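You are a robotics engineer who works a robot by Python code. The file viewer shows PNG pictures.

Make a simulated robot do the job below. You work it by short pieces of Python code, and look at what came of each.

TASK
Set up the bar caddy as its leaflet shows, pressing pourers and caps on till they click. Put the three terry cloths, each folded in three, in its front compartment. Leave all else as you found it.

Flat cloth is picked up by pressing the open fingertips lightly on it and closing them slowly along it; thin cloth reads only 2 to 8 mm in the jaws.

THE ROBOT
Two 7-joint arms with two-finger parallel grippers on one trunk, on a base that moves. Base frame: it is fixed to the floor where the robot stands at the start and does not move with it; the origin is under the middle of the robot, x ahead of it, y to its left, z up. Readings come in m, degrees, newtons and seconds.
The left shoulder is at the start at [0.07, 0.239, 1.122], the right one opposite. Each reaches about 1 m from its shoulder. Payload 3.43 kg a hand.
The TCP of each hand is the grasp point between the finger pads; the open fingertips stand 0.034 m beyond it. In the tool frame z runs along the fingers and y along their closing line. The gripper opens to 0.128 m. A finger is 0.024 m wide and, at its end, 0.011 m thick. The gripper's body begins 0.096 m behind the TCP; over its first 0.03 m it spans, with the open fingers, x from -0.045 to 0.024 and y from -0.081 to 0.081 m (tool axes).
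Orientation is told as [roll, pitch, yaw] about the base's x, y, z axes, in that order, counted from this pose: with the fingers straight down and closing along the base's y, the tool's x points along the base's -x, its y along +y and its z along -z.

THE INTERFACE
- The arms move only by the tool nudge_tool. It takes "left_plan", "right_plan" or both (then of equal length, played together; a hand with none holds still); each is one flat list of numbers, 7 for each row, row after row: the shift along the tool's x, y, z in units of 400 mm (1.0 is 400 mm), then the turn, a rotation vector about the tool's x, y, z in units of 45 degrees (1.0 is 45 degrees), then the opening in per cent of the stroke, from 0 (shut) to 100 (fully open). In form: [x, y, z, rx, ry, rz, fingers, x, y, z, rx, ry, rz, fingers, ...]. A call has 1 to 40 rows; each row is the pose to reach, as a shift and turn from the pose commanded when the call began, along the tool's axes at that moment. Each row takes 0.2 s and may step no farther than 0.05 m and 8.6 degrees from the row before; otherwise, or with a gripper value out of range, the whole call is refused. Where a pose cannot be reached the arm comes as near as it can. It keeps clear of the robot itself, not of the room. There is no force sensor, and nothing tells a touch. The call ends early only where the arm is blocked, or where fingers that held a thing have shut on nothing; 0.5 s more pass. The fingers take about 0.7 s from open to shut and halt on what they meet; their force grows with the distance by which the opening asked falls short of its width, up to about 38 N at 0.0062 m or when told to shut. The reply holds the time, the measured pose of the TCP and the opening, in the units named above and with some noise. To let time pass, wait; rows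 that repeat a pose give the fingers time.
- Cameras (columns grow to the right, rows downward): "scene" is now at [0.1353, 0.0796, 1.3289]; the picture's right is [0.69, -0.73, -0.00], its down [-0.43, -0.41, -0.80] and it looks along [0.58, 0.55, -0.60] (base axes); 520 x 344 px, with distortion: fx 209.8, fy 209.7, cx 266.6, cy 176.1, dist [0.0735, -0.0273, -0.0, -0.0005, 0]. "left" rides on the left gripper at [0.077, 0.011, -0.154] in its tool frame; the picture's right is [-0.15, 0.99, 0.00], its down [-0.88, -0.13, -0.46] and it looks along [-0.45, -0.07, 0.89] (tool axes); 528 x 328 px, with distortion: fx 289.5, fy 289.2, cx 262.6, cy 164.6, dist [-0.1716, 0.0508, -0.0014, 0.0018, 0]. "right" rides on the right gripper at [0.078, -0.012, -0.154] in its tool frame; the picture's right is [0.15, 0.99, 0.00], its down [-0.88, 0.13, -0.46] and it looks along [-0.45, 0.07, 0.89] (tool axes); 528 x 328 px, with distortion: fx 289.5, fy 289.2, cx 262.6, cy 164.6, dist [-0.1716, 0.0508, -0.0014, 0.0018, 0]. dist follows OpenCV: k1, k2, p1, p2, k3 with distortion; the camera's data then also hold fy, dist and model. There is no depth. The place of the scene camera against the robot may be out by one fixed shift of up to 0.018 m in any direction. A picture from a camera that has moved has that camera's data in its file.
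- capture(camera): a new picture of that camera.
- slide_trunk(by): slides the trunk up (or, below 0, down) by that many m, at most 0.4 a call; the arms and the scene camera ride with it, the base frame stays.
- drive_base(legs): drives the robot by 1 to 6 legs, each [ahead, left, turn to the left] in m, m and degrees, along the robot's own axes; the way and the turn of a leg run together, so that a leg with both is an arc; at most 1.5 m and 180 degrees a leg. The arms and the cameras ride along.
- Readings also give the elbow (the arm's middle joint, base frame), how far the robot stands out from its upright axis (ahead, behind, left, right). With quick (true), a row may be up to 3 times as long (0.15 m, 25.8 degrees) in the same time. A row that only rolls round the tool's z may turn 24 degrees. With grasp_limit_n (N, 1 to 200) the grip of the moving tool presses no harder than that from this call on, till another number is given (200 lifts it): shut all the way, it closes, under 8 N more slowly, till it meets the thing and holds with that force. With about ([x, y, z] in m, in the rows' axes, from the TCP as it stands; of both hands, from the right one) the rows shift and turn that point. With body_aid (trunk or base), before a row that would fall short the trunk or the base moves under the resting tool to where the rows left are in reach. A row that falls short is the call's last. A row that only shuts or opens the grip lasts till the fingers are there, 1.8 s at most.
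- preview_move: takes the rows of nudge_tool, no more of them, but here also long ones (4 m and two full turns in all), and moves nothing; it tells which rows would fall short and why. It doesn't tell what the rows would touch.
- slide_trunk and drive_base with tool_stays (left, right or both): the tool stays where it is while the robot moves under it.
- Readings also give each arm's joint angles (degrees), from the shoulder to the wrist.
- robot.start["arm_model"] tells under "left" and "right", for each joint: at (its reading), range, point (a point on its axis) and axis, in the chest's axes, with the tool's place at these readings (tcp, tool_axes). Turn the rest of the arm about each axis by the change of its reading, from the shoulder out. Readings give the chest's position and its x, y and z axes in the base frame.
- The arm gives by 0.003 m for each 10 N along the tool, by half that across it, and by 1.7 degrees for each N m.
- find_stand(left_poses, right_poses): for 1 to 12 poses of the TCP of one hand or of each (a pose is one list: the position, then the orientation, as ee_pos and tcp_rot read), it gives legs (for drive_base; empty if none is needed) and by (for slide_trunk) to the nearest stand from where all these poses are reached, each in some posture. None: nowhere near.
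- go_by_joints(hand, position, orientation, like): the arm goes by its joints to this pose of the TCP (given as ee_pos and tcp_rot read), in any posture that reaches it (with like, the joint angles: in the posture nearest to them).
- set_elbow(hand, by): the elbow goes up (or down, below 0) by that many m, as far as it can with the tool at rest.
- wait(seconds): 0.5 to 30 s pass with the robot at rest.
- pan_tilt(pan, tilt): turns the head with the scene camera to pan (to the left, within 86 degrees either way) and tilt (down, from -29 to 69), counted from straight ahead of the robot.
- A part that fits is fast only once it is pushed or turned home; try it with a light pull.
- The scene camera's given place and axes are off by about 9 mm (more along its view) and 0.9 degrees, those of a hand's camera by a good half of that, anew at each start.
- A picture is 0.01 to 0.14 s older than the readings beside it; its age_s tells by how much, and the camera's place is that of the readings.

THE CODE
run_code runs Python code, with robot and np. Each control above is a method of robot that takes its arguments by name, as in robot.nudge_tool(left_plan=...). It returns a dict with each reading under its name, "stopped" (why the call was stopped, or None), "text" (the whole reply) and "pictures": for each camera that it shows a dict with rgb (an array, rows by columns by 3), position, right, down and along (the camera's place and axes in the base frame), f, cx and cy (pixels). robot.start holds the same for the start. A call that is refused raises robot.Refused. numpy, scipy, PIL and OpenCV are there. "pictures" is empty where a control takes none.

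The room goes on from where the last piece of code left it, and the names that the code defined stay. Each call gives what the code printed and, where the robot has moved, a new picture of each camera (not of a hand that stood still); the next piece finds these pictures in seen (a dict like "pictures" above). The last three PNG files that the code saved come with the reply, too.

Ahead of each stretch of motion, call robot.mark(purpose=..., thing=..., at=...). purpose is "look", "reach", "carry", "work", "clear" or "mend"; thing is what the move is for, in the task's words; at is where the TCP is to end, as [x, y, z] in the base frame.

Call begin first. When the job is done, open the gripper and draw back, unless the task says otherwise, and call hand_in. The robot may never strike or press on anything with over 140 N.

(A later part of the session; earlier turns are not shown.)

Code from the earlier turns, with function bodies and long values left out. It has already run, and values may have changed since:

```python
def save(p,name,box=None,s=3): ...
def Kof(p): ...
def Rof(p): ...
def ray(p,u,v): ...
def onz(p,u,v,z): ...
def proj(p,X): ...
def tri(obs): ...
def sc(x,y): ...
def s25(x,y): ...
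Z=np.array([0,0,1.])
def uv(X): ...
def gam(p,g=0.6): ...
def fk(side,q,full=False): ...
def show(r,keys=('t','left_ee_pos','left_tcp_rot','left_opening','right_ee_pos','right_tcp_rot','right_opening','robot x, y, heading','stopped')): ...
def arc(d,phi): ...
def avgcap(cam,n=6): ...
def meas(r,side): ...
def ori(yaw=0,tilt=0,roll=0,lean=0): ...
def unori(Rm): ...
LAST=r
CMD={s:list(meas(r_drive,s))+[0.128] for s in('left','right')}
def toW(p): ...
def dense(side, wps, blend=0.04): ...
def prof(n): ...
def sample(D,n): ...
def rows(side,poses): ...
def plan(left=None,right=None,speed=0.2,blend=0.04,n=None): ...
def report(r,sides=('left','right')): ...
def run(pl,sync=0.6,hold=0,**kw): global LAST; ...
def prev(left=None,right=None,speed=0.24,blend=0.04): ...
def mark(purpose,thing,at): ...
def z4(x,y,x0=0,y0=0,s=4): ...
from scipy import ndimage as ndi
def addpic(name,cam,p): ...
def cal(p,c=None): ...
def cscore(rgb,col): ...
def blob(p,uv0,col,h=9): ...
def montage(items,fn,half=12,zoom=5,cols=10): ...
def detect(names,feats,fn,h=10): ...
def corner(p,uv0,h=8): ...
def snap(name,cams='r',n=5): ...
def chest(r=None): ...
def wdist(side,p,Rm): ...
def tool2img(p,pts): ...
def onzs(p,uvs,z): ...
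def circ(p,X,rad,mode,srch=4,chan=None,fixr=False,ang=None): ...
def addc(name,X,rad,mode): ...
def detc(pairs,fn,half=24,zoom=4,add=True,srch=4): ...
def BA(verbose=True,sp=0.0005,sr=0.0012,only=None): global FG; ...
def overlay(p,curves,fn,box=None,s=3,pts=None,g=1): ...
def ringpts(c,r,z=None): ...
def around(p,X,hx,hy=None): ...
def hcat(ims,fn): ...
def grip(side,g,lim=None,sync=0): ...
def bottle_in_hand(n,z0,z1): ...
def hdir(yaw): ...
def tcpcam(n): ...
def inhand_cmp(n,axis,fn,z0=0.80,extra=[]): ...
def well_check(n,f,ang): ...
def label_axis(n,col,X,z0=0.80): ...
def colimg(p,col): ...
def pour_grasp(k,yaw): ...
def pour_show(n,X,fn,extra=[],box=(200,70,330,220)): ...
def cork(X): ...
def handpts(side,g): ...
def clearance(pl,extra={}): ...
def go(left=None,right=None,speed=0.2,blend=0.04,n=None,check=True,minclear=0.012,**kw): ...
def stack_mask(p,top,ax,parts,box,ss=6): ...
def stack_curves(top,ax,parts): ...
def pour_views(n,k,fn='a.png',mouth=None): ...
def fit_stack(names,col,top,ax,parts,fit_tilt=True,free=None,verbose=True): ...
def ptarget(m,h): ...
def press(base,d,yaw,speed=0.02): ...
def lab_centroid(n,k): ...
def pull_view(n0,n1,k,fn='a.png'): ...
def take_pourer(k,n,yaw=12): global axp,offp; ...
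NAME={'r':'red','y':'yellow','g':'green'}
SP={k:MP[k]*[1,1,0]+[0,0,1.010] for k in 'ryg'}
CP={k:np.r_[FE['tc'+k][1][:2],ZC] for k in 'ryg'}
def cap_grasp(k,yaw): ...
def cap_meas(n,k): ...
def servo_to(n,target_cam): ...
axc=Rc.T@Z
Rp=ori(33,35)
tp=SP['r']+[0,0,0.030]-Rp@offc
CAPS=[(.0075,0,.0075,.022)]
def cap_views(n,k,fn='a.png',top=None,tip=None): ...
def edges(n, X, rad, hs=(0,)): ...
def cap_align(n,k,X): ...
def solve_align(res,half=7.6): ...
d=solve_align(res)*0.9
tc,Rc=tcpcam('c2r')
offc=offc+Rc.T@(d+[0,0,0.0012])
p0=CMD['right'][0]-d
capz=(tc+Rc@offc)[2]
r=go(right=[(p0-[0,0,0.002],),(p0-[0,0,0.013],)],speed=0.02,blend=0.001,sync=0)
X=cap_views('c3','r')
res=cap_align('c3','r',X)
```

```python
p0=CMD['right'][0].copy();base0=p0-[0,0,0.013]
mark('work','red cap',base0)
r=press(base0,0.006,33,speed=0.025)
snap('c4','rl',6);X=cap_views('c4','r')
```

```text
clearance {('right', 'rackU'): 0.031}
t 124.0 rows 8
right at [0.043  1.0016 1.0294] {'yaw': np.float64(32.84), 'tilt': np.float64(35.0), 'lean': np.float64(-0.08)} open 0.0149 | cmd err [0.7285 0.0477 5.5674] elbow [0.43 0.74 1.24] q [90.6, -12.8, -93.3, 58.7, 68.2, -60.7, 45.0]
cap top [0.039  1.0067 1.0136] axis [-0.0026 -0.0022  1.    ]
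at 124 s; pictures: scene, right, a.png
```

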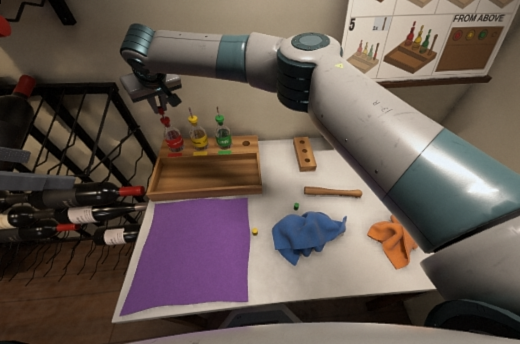

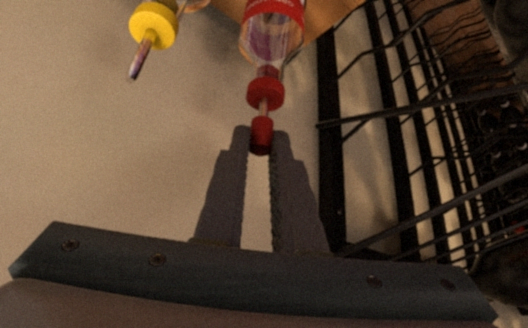

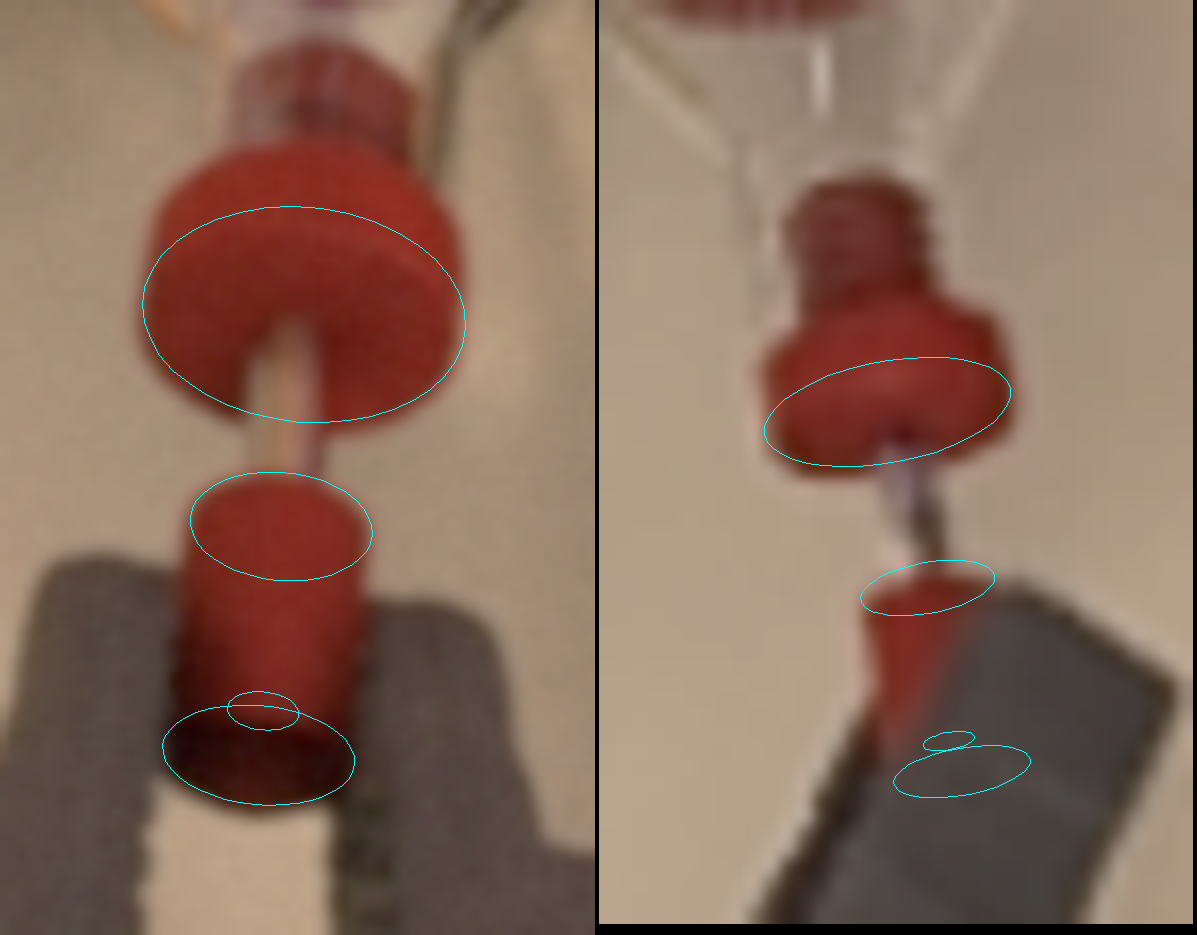

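```python
zf=CMD['right'][0][2]+0.0056+0.001
r=go(right=[((*base0[:2],zf+.005),)],speed=0.03,sync=0)
snap('c5','rl');pull_view('c4','c5','r')
```

```text
clearance {('right', 'rackU'): 0.034}
t 125.0 rows 2
right at [0.0438 1.0005 1.0346] {'yaw': np.float64(32.84), 'tilt': np.float64(34.7), 'lean': np.float64(-0.08)} open 0.0149 | cmd err [ 0.6113  0.3134 -0.8326] elbow [0.43 0.75 1.24] q [91.1, -12.5, -92.8, 59.4, 68.4, -61.6, 45.2]
label px [307.5407 125.8316] [306.851  128.0046] expected per mm [0.0825 0.4176]
at 125 s; pictures: scene, right, a.png
```

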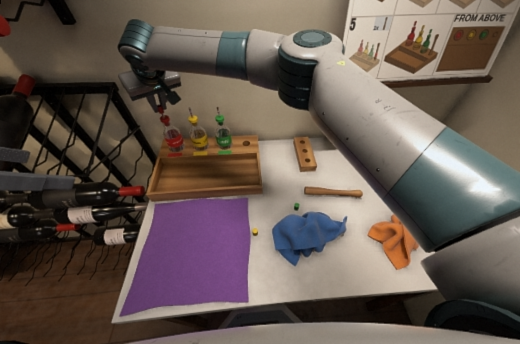

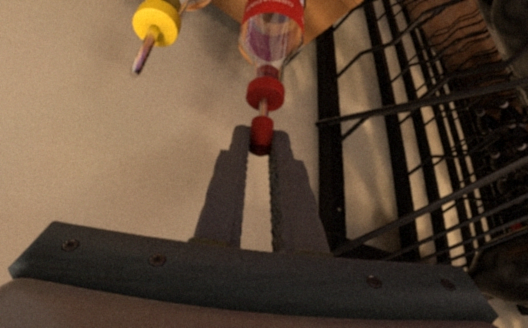

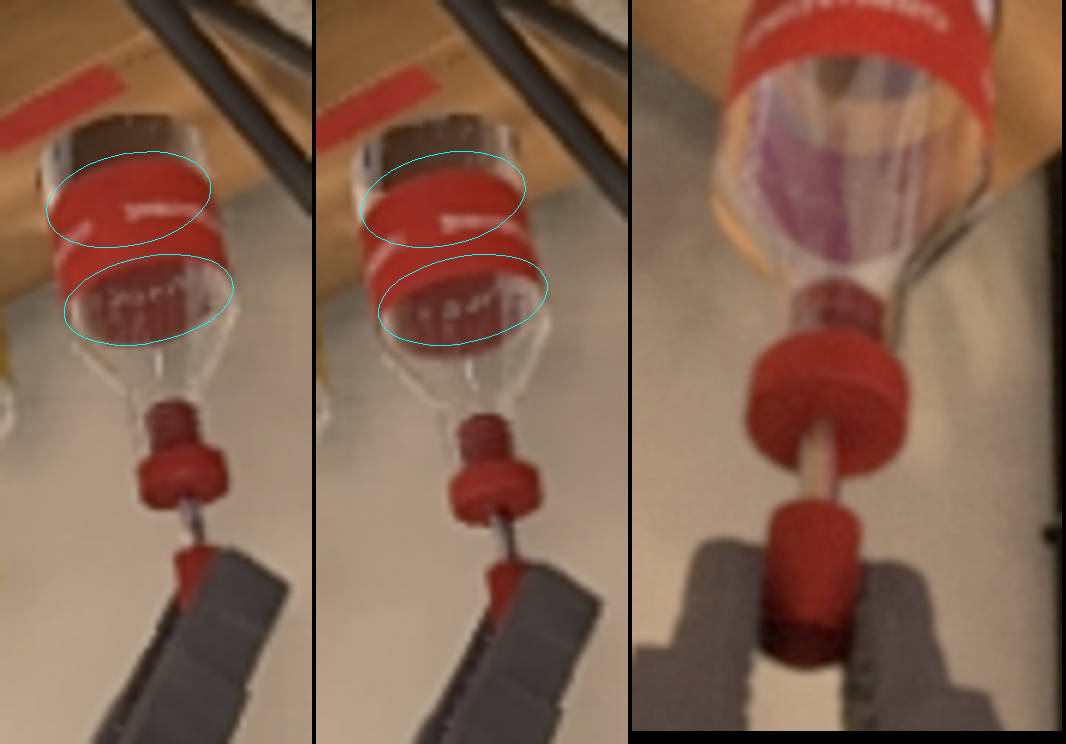

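```python
r=go(right=[((*base0[:2],zf-.0008),)],speed=0.03,sync=0)
mark('clear','red cap',[0.075,0.955,1.06])
r=grip('right',0.034)
ZC=0.823
for k in 'yg': CP[k][2]=ZC
yawc=72;gp=cap_grasp('y',yawc);pre=gp+[0,0,0.04]-0.006*hdir(yawc)
a=CMD['right'][0]-0.05*hdir(33)+[0,0,0.025]
mark('reach','yellow cap',pre)
r=go(right=[(a,),((0.27,0.74,0.97),ori(62,35)),(pre+[0,0.005,0.025],ori(yawc,35)),(pre,None,0.032)],speed=0.24,blend=0.06)
snap('d0','rl')
c=cap_meas('d0r','y');print(CP['y'])
```

```text
clearance {('right', 'rackU'): 0.036}
t 125.7 rows 1
right at [0.0433 1.0005 1.0296] {'yaw': np.float64(32.79), 'tilt': np.float64(34.8), 'lean': np.float64(-0.16)} open 0.0149 | cmd err [ 0.0728  0.3115 -0.0326] elbow [0.43 0.75 1.24] q [90.6, -12.5, -93.1, 59.4, 67.9, -61.3, 45.5]
t 126.2 rows 1
right at [0.0429 1.0008 1.0293] {'yaw': np.float64(32.79), 'tilt': np.float64(34.7), 'lean': np.float64(-0.16)} open 0.0338 | cmd err [-0.2625  0.6075 -0.3326] elbow [0.43 0.75 1.24] q [90.6, -12.7, -93.0, 59.1, 68.0, -61.3, 45.3]
clearance {('right', 'rackU'): 0.039}
t 130.3 rows 14
right at [0.3304 0.6496 0.8792] {'yaw': np.float64(71.97), 'tilt': np.float64(35.1), 'lean': np.float64(0.25)} open 0.0338 | cmd err [-0.0721  0.9575 -0.3   ] elbow [0.78 0.68 1.14] q [75.6, 36.9, -110.2, 140.5, 35.8, -54.1, 45.2]
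cap top [0.3165 0.6523 0.823 ] 0.008016500983826209 69
[0.3158 0.6534 0.823 ]
at 130 s; pictures: scene, right, a.png
```

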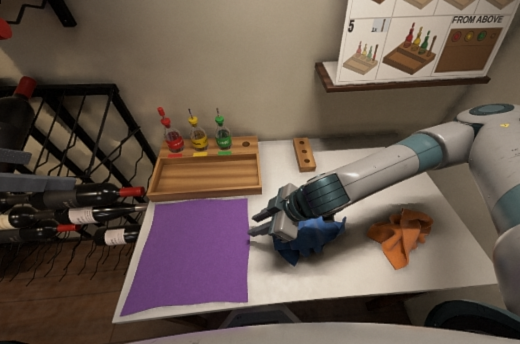

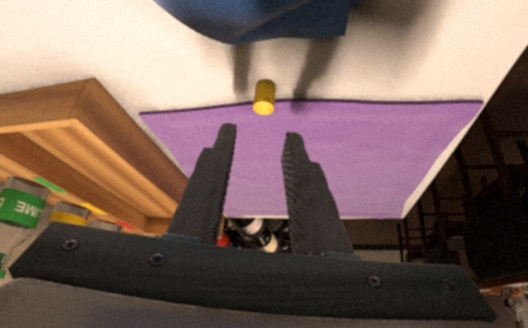

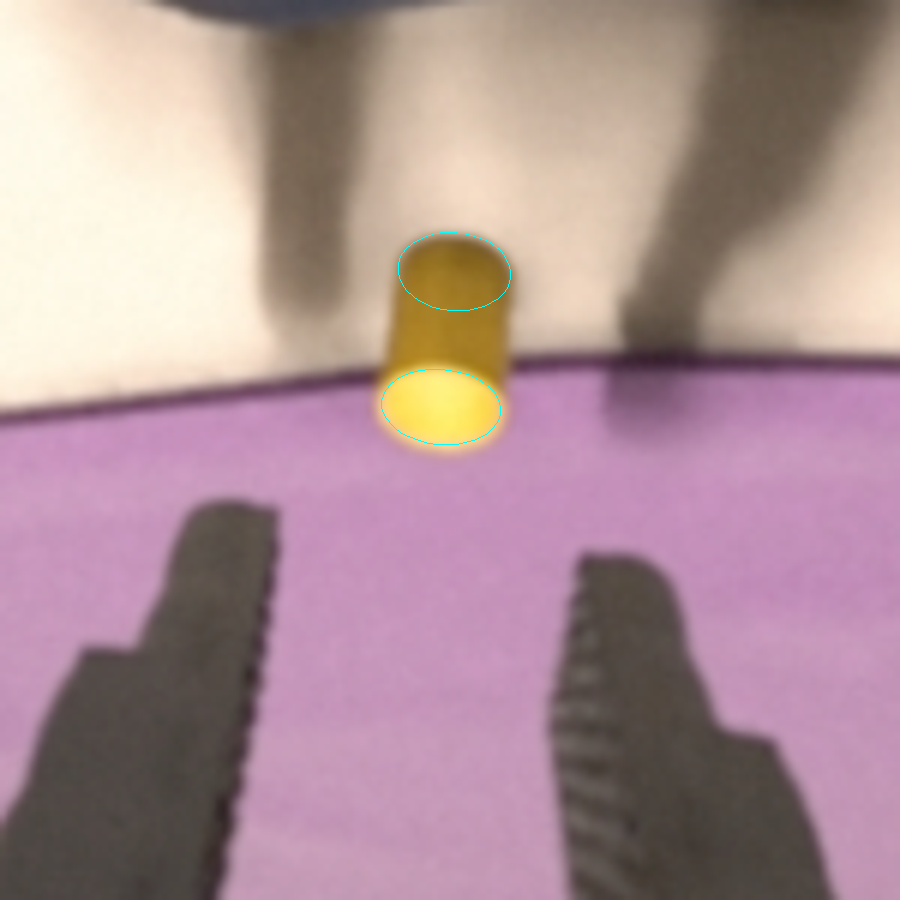

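```python
def take_cap(k,n0,n1,yaw):
    global offc,axc
    gp=servo_to(n0,cap_grasp(k,yaw)+[0,0,0.0005]);mark('reach',NAME[k]+' cap',gp)
    r=go(right=[(gp+[0,0,0.022],None,0.028),(gp,)],speed=0.07,sync=0)
    snap(n1,'r');c=cap_meas(n1+'r',k);tc,Rc=tcpcam(n1+'r');o=Rc.T@(c['X']-tc);print('in hand',o)
    assert abs(o[1])<0.002 and abs(o[0]-.002)<0.003 and c['n']>35
    r=grip('right',0,200);assert 0.012<r['right_opening']<0.017
    o[1]=0;offc=o;axc=Rc.T@Z
CP['y']=c['X'].copy();take_cap('y','d0r','d1',yawc)
SP['y']=np.array([0.1288,1.0055,1.010]);Rp=ori(24,35);tp=SP['y']+[0,0,0.030]-Rp@offc
mark('carry','yellow cap',tp);p0=CMD['right'][0]
r=go(right=[(p0+[0,0.006,0.05],),((tp[0]+0.03,tp[1]-0.06,1.075),Rp),(tp+[0,0,0.012],),(tp,)],speed=0.22,blend=0.04)
snap('d2','rl',8);X=cap_views('d2','y');res=cap_align('d2','y',X);d=solve_align(res)
```

```text
t 131.8 rows 6
right at [0.3253 0.651  0.8398] {'yaw': np.float64(72.1), 'tilt': np.float64(35.1), 'lean': np.float64(0.0)} open 0.0298 | cmd err [ 0.084   0.0005 -0.2585] elbow [0.78 0.67 1.11] q [70.6, 35.9, -111.2, 136.4, 31.2, -52.8, 44.0]
cap top [0.3173 0.6521 0.823 ] 0.007735331434275134 66
in hand [ 0.0025 -0.0002  0.0188]
t 132.3 rows 1
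right at [0.3255 0.6508 0.8399] {'yaw': np.float64(72.06), 'tilt': np.float64(35.0), 'lean': np.float64(0.08)} open 0.0145 | cmd err [ 0.2517 -0.1475 -0.1585] elbow [0.78 0.67 1.11] q [70.7, 35.9, -111.2, 136.5, 31.3, -52.8, 44.0]
t 135.9 rows 15
right at [0.1321 0.9973 1.0569] {'yaw': np.float64(23.94), 'tilt': np.float64(35.1), 'lean': np.float64(-0.08)} open 0.0145 | cmd err [-0.2442 -0.1804  0.0614] elbow [0.51 0.76 1.25] q [91.8, -1.3, -90.6, 76.0, 62.4, -69.5, 58.4]
cap top [0.1284 1.0045 1.0402] axis [-0.0017 -0.0011  1.    ]
r normal [0.8871 0.4616 0.    ] collar edges [-12.885   15.4983] cap edges [[-7.36, 8.09], [-7.26, 8.04], [-7.26, 8.04], [-7.26, 7.99]]
l normal [ 0.8255 -0.5644  0.    ] collar edges [-14.8415  13.7918] cap edges [[-9.29, 7.86], [-11.04, 7.91], [-12.09, 7.91], [-12.84, 8.01]]
cap minus spout, mm [-0.1617 -1.7078]
at 136 s; pictures: scene, right, a.png
```

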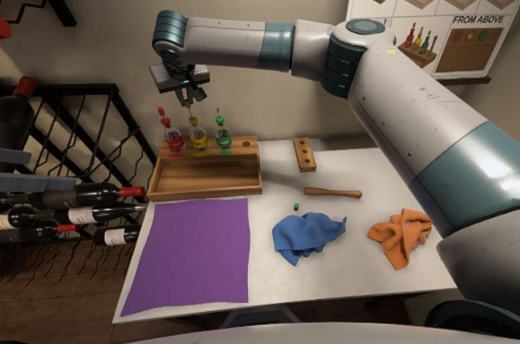

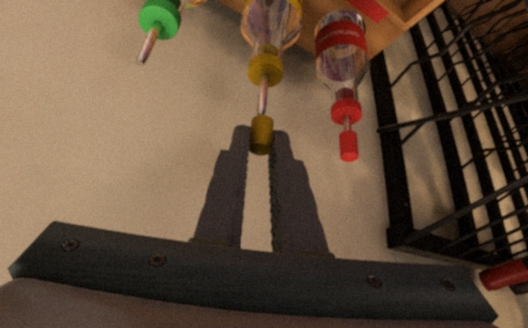

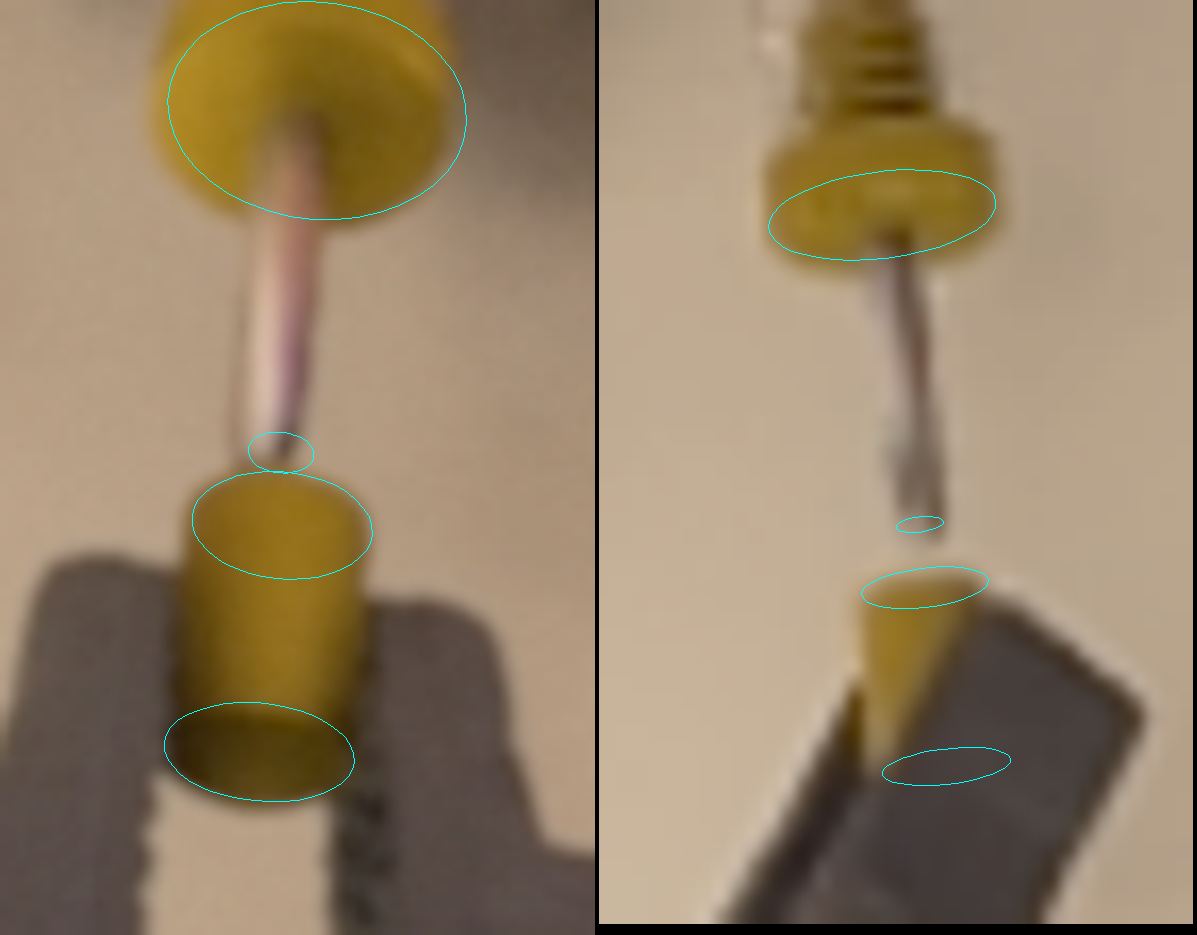

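```python
def seat_cap(k,n,d,X,yaw):
    global base0,zf
    p0=CMD['right'][0]-d*0.9;dz=X[2]-1.0265
    mark('work',NAME[k]+' cap',p0-[0,0,dz+0.013])
    r=go(right=[(p0-[0,0,0.002],),(p0-[0,0,dz],)],speed=0.02,blend=0.001,sync=0)
    snap(n+'3','rl',6);X=cap_views(n+'3',k,'b.png');e=solve_align(cap_align(n+'3',k,X))
    assert np.linalg.norm(e)<0.0015 and abs(meas(LAST,'right')[0][2]-CMD['right'][0][2])<0.0015
    base0=CMD['right'][0]-[0,0,0.013]
    r=press(base0,0.0065,yaw,speed=0.025)
    snap(n+'4','rl',5);X=cap_views(n+'4',k,'c.png');zf=meas(LAST,'right')[0][2]
    assert X[2]<1.0155
    r=go(right=[((*base0[:2],zf+.0055),)],speed=0.03,sync=0)
    snap(n+'5','rl');pull_view(n+'4',n+'5',k)
seat_cap('y','d',d,X,24)
```

```text
t 137.4 rows 6
right at [0.1316 0.9993 1.043 ] {'yaw': np.float64(23.98), 'tilt': np.float64(35.1), 'lean': np.float64(-0.16)} open 0.0145 | cmd err [-0.7143  0.3575 -0.1583] elbow [0.51 0.76 1.24] q [90.6, -1.5, -91.1, 75.5, 61.3, -68.7, 58.5]
cap top [0.1281 1.0065 1.0262] axis [-0.0029 -0.0014  1.    ]
r normal [0.8857 0.4643 0.    ] collar edges [-13.04    14.9433] cap edges [[-7.31, 8.14], [-7.21, 8.09], [-7.21, 8.09], [-7.26, 7.79]]
l normal [ 0.8253 -0.5647  0.    ] collar edges [-14.558   13.8087] cap edges [[-8.29, 8.01], [-10.44, 8.11], [-11.74, 8.16], [-12.54, 8.21]]
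cap minus spout, mm [ 0.1152 -1.4356]
t 139.3 rows 8
right at [0.1318 0.9999 1.0303] {'yaw': np.float64(23.98), 'tilt': np.float64(35.5), 'lean': np.float64(-0.16)} open 0.0145 | cmd err [ 0.1831 -0.6323  6.6417] elbow [0.51 0.76 1.24] q [89.5, -1.6, -92.4, 75.1, 60.0, -67.2, 59.2]
cap top [0.1282 1.0072 1.0137] axis [-0.0006 -0.0085  1.    ]
t 140.7 rows 4
right at [0.1315 0.9989 1.0348] {'yaw': np.float64(23.94), 'tilt': np.float64(35.0), 'lean': np.float64(-0.08)} open 0.0145 | cmd err [-0.8801 -0.033  -1.    ] elbow [0.51 0.76 1.24] q [89.9, -1.5, -91.9, 75.5, 60.7, -68.0, 59.0]
label px [272.3469 143.1695] [272.0213 144.6508] expected per mm [0.0497 0.4003]
at 141 s; pictures: scene, right, b.png, c.png, a.png
```

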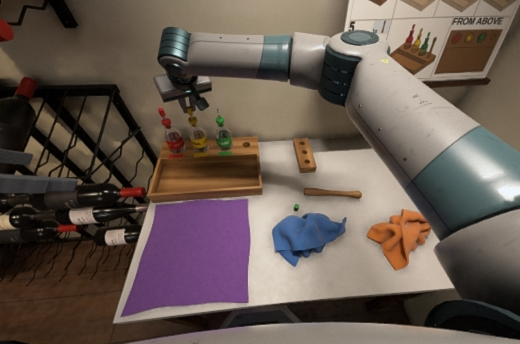

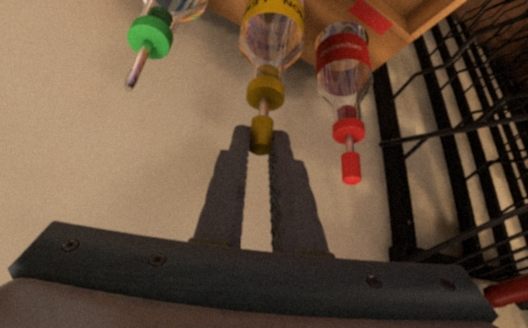

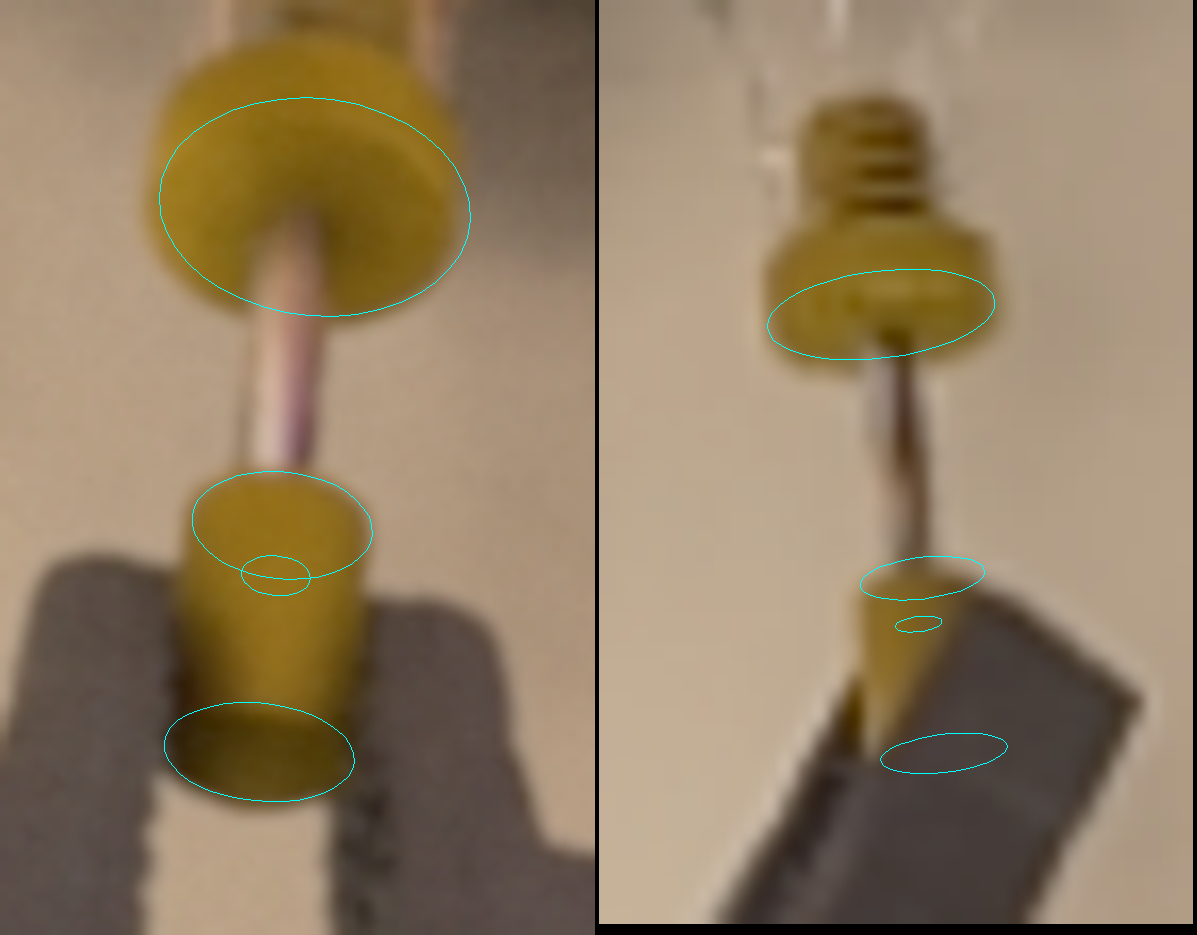

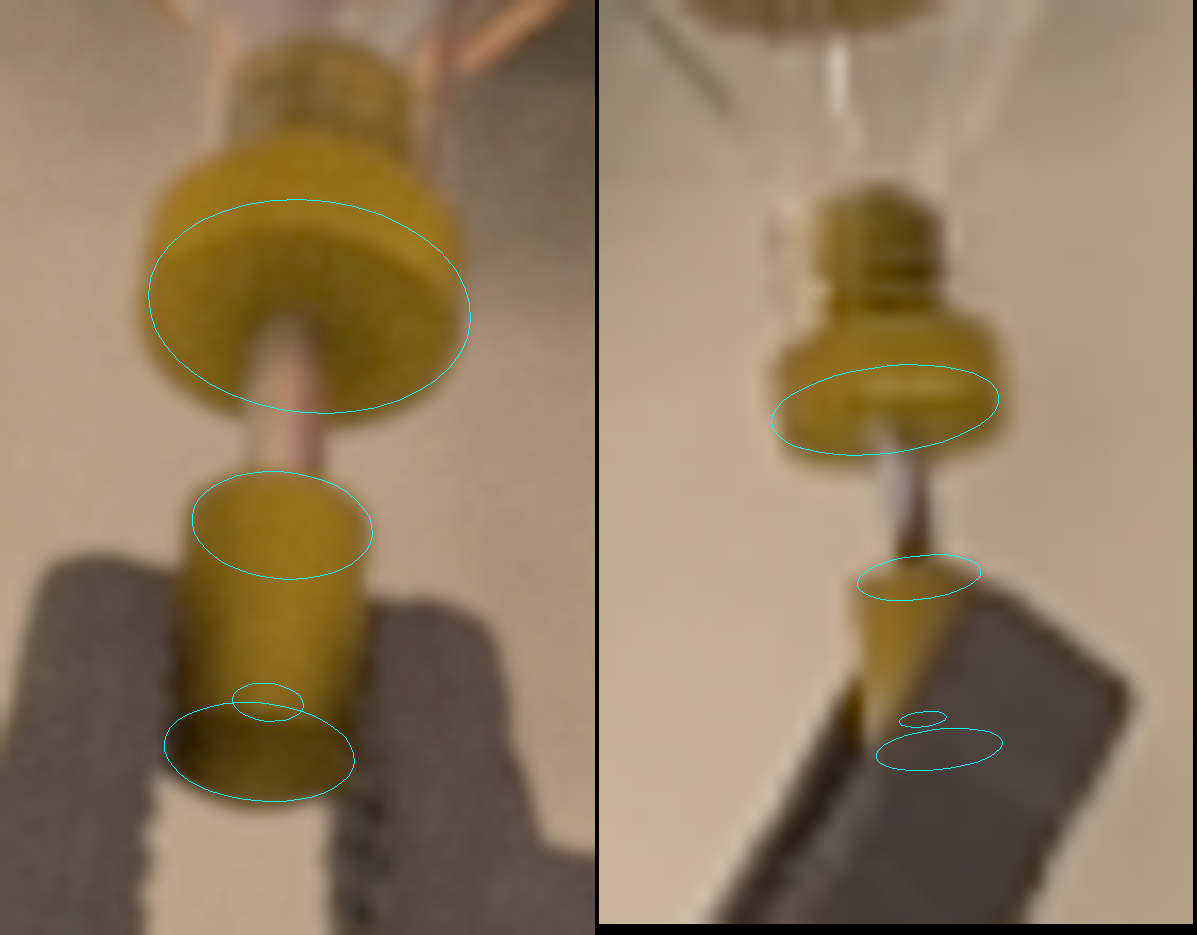

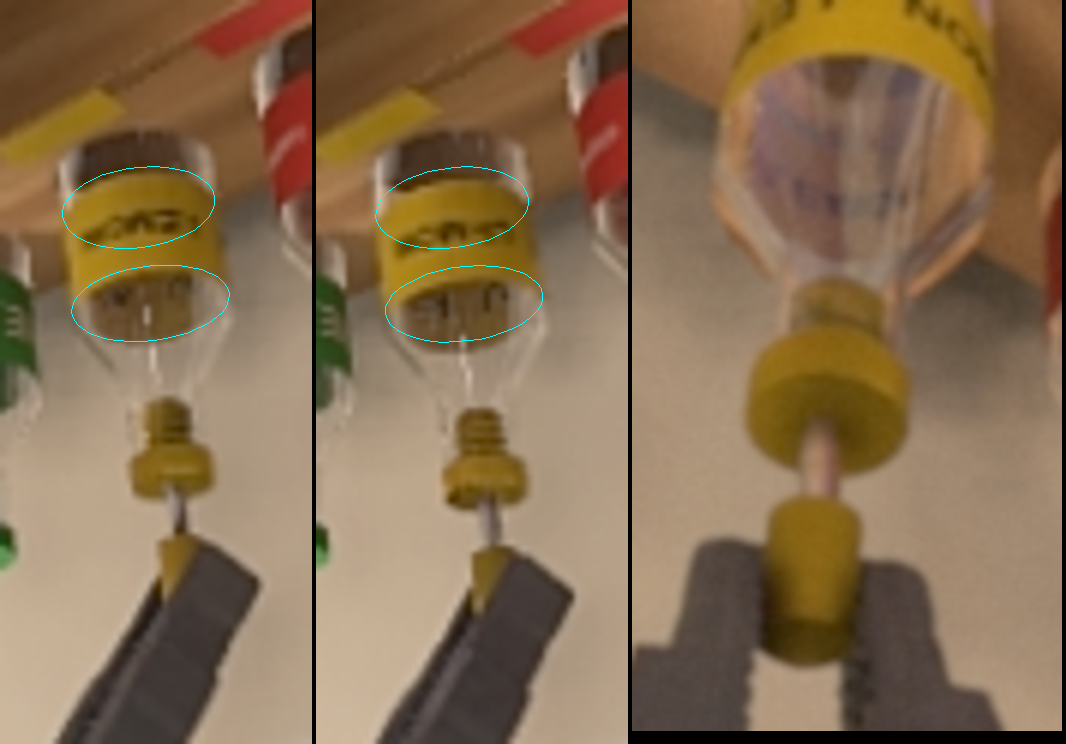

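```python
r=go(right=[((*base0[:2],zf-.0005),)],speed=0.03,sync=0)
mark('clear','yellow cap',[0.15,0.95,1.06])
r=grip('right',0.034)
yawc=90;gp=cap_grasp('g',yawc);pre=gp+[0,0,0.04]-0.006*hdir(yawc)
a=CMD['right'][0]-0.05*hdir(24)+[0,0,0.025]
mark('reach','green cap',pre)
r=go(right=[(a,),((0.40,0.78,0.96),ori(75,35)),(pre+[0,0.003,0.025],ori(yawc,35)),(pre,None,0.032)],speed=0.24,blend=0.06)
snap('e0','rls')
c=cap_meas('e0r','g');print(CP['g'])
```

```text
t 141.8 rows 2
right at [0.1317 0.9991 1.0303] {'yaw': np.float64(23.98), 'tilt': np.float64(35.1), 'lean': np.float64(-0.16)} open 0.0145 | cmd err [-0.6394  0.1721  0.5   ] elbow [0.51 0.76 1.24] q [89.5, -1.5, -92.0, 75.4, 60.2, -67.7, 59.1]
t 142.9 rows 1
right at [0.1323 0.9991 1.0286] {'yaw': np.float64(24.04), 'tilt': np.float64(35.1), 'lean': np.float64(-0.08)} open 0.0336 | cmd err [-0.1009  0.174  -1.2   ] elbow [0.51 0.76 1.24] q [89.3, -1.4, -92.1, 75.5, 60.1, -67.6, 59.2]
t 146.8 rows 14
right at [0.472  0.7304 0.8803] {'yaw': np.float64(90.24), 'tilt': np.float64(34.9), 'lean': np.float64(-0.08)} open 0.0336 | cmd err [ 0.2888 -0.203   0.8   ] elbow [0.89 0.59 1.19] q [80.3, 56.9, -106.7, 122.8, 89.5, -40.7, -31.6]
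cap top [0.4565 0.7282 0.823 ] 0.007491415000496672 70
[0.4562 0.7306 0.823 ]
at 147 s; pictures: scene, right, a.png
```

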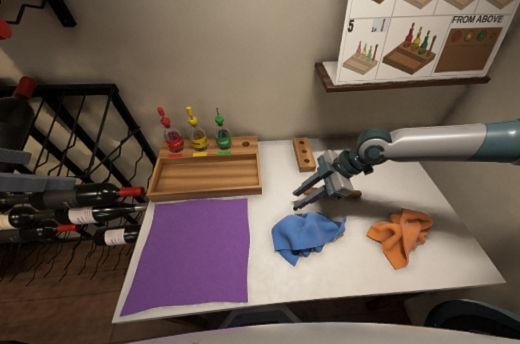

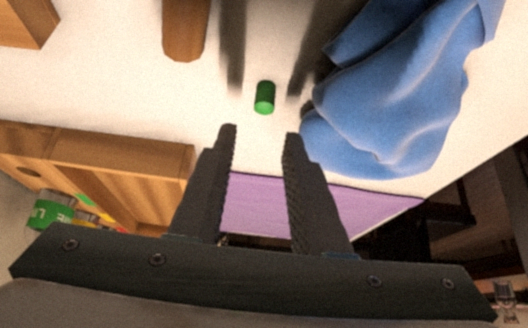

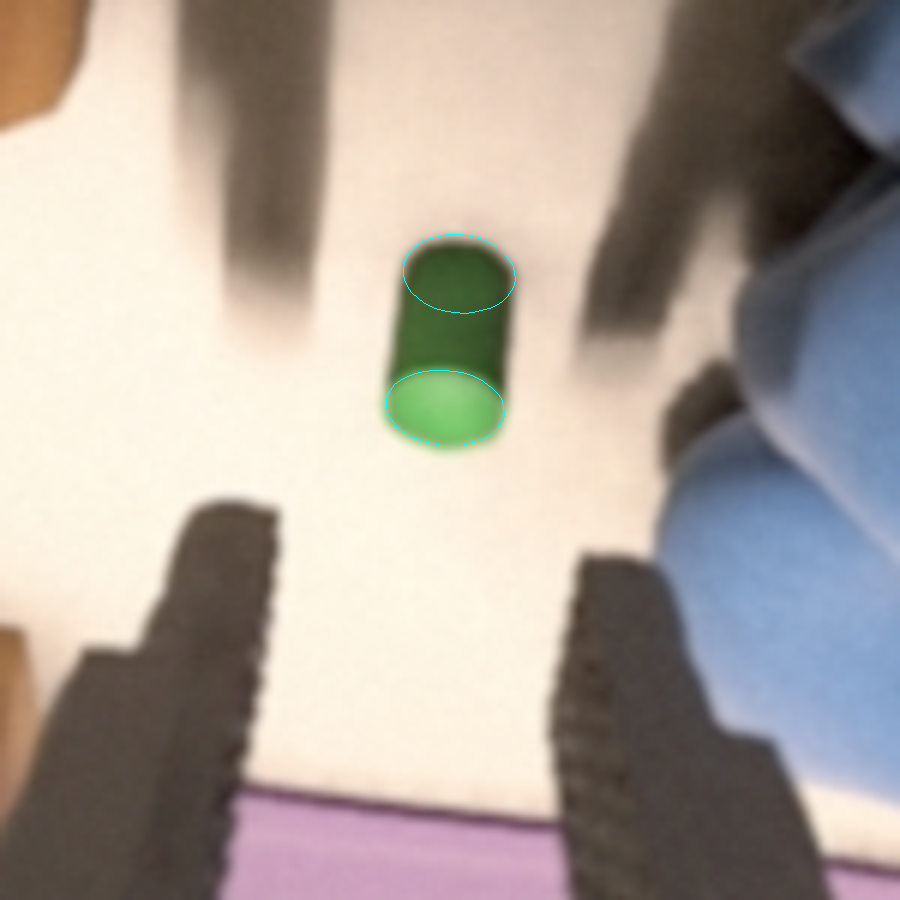

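```python
CP['g']=c['X'].copy();take_cap('g','e0r','e1',yawc)
SP['g']=np.array([0.2187,1.0062,1.010]);Rp=ori(16,35);tp=SP['g']+[0,0.001,0.030]-Rp@offc
mark('carry','green cap',tp);p0=CMD['right'][0]
r=go(right=[(p0+[-0.003,0.003,0.05],),((0.35,0.83,1.0),ori(50,35)),((tp[0]+0.025,tp[1]-0.05,1.075),Rp),(tp+[0,0,0.012],),(tp,)],speed=0.22,blend=0.04)
snap('e2','rl',8);X=cap_views('e2','g');res=cap_align('e2','g',X);d=solve_align(res)
```

```text
t 148.3 rows 6
right at [0.4655 0.7301 0.84  ] {'yaw': np.float64(90.3), 'tilt': np.float64(34.9), 'lean': np.float64(0.0)} open 0.0295 | cmd err [ 0.0809 -0.145   0.2246] elbow [0.88 0.59 1.16] q [75.9, 54.7, -107.5, 119.7, 85.9, -37.8, -31.7]
cap top [0.4576 0.7283 0.823 ] 0.0074381587982569825 64
in hand [ 0.0027 -0.0003  0.0189]
t 148.9 rows 1
right at [0.4649 0.7301 0.8401] {'yaw': np.float64(90.2), 'tilt': np.float64(34.9), 'lean': np.float64(0.0)} open 0.0149 | cmd err [-0.4576 -0.1468  0.3246] elbow [0.88 0.59 1.16] q [75.9, 54.7, -107.5, 119.8, 85.9, -37.9, -31.6]
t 153.4 rows 16
right at [0.222  0.9996 1.0564] {'yaw': np.float64(16.0), 'tilt': np.float64(35.1), 'lean': np.float64(0.0)} open 0.0149 | cmd err [ 0.9441  0.6655 -0.6748] elbow [0.58 0.76 1.25] q [91.5, 8.5, -90.2, 86.6, 59.6, -74.2, 66.2]
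cap top [0.2195 1.0072 1.0393] axis [ 0.0001 -0.004   1.    ]
r normal [0.9383 0.3459 0.    ] collar edges [-13.9244  14.159 ] cap edges [[-7.31, 8.04], [-7.31, 7.99], [-7.21, 7.94], [-7.26, 7.89]]
l normal [ 0.7494 -0.6622  0.    ] collar edges [-14.5213  13.4287] cap edges [[-7.56, 7.69], [-9.61, 7.74], [-11.51, 7.69], [-12.51, 7.64]]
cap minus spout, mm [ 0.4191 -0.4841]
at 153 s; pictures: scene, right, a.png
```

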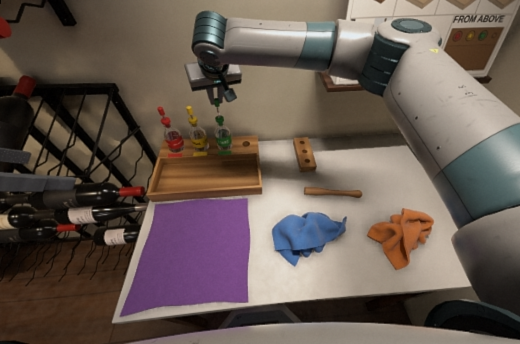

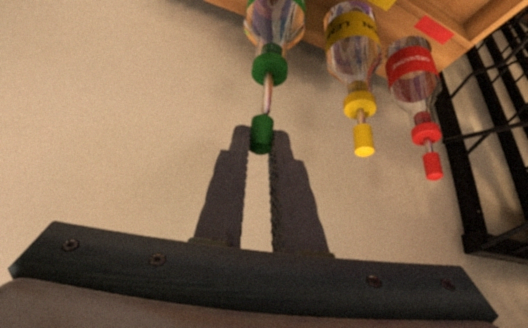

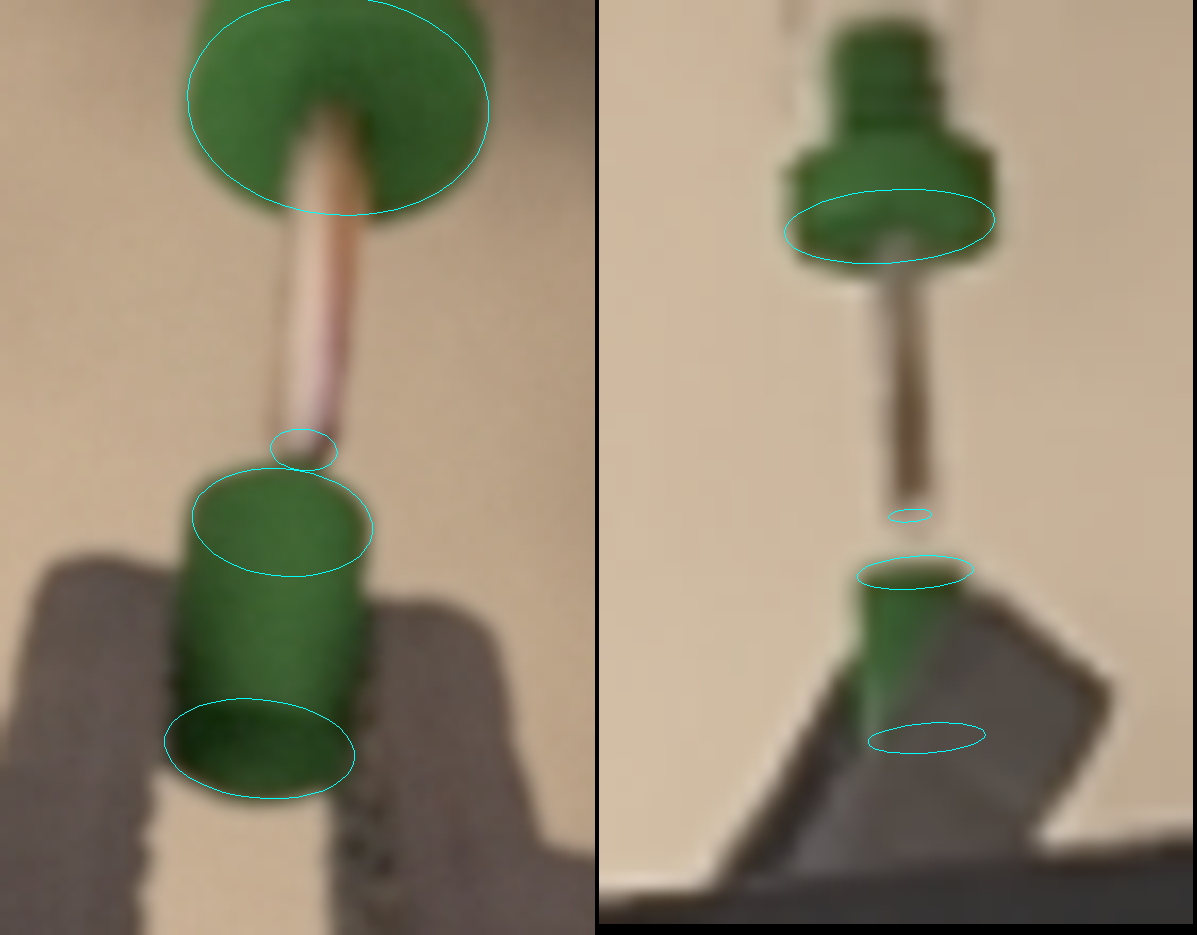

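```python
_sa=solve_align
def solve_align(res,half=7.6):
    tc,Rc=tcpcam(CUR[0]+'r');X=tc+Rc@offc;d=_sa(res,half)+np.r_[(X-SP[CUR[1]])[:2],0];print('total',d*1000);return d
_ca=cap_align
def cap_align(n,k,X):
    global CUR;CUR=(n,k);return _ca(n,k,X)
d=solve_align(cap_align('e2','g',X))
seat_cap('g','e',d,X,16)
```

```text
r normal [0.9383 0.3459 0.    ] collar edges [-13.9244  14.159 ] cap edges [[-7.31, 8.04], [-7.31, 7.99], [-7.21, 7.94], [-7.26, 7.89]]
l normal [ 0.7494 -0.6622  0.    ] collar edges [-14.5213  13.4287] cap edges [[-7.56, 7.69], [-9.61, 7.74], [-11.51, 7.69], [-12.51, 7.64]]
cap minus spout, mm [ 0.4191 -0.4841]
total [1.2532 0.5644 0.    ]
t 154.9 rows 6
right at [0.2213 0.9987 1.0442] {'yaw': np.float64(16.0), 'tilt': np.float64(35.1), 'lean': np.float64(0.0)} open 0.0149 | cmd err [ 0.7657 -0.064   0.3433] elbow [0.58 0.76 1.24] q [90.5, 8.5, -90.6, 86.8, 58.4, -73.7, 66.8]
cap top [0.2188 1.0063 1.0272] axis [ 0.0007 -0.0041  1.    ]
r normal [0.9403 0.3404 0.    ] collar edges [-14.2996  13.8171] cap edges [[-7.31, 8.09], [-7.31, 8.04], [-7.26, 7.89], [-7.26, 7.79]]
l normal [ 0.7494 -0.6622  0.    ] collar edges [-14.3713  13.4787] cap edges [[-7.35, 8.25], [-9.8, 8.35], [-11.05, 8.4], [-12.15, 8.3]]
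cap minus spout, mm [ 0.8852 -0.7651]
total [ 0.9455 -0.646   0.    ]
t 156.6 rows 8
right at [0.2201 0.9994 1.0307] {'yaw': np.float64(16.1), 'tilt': np.float64(35.4), 'lean': np.float64(0.0)} open 0.0149 | cmd err [ 0.0956 -1.0308  6.3433] elbow [0.58 0.76 1.24] q [89.6, 8.2, -91.9, 86.2, 57.3, -72.3, 67.4]
cap top [0.2176 1.0072 1.0138] axis [ 0.0012 -0.0086  1.    ]
t 157.6 rows 2
right at [0.2212 0.9988 1.0362] {'yaw': np.float64(16.0), 'tilt': np.float64(35.1), 'lean': np.float64(0.0)} open 0.0149 | cmd err [0.7282 0.0287 0.    ] elbow [0.58 0.76 1.24] q [90.1, 8.4, -91.4, 86.6, 58.0, -73.0, 67.2]
label px [243.1524 157.9363] [242.8154 160.2877] expected per mm [0.0256 0.3814]
at 158 s; pictures: scene, right, b.png, c.png, a.png
```

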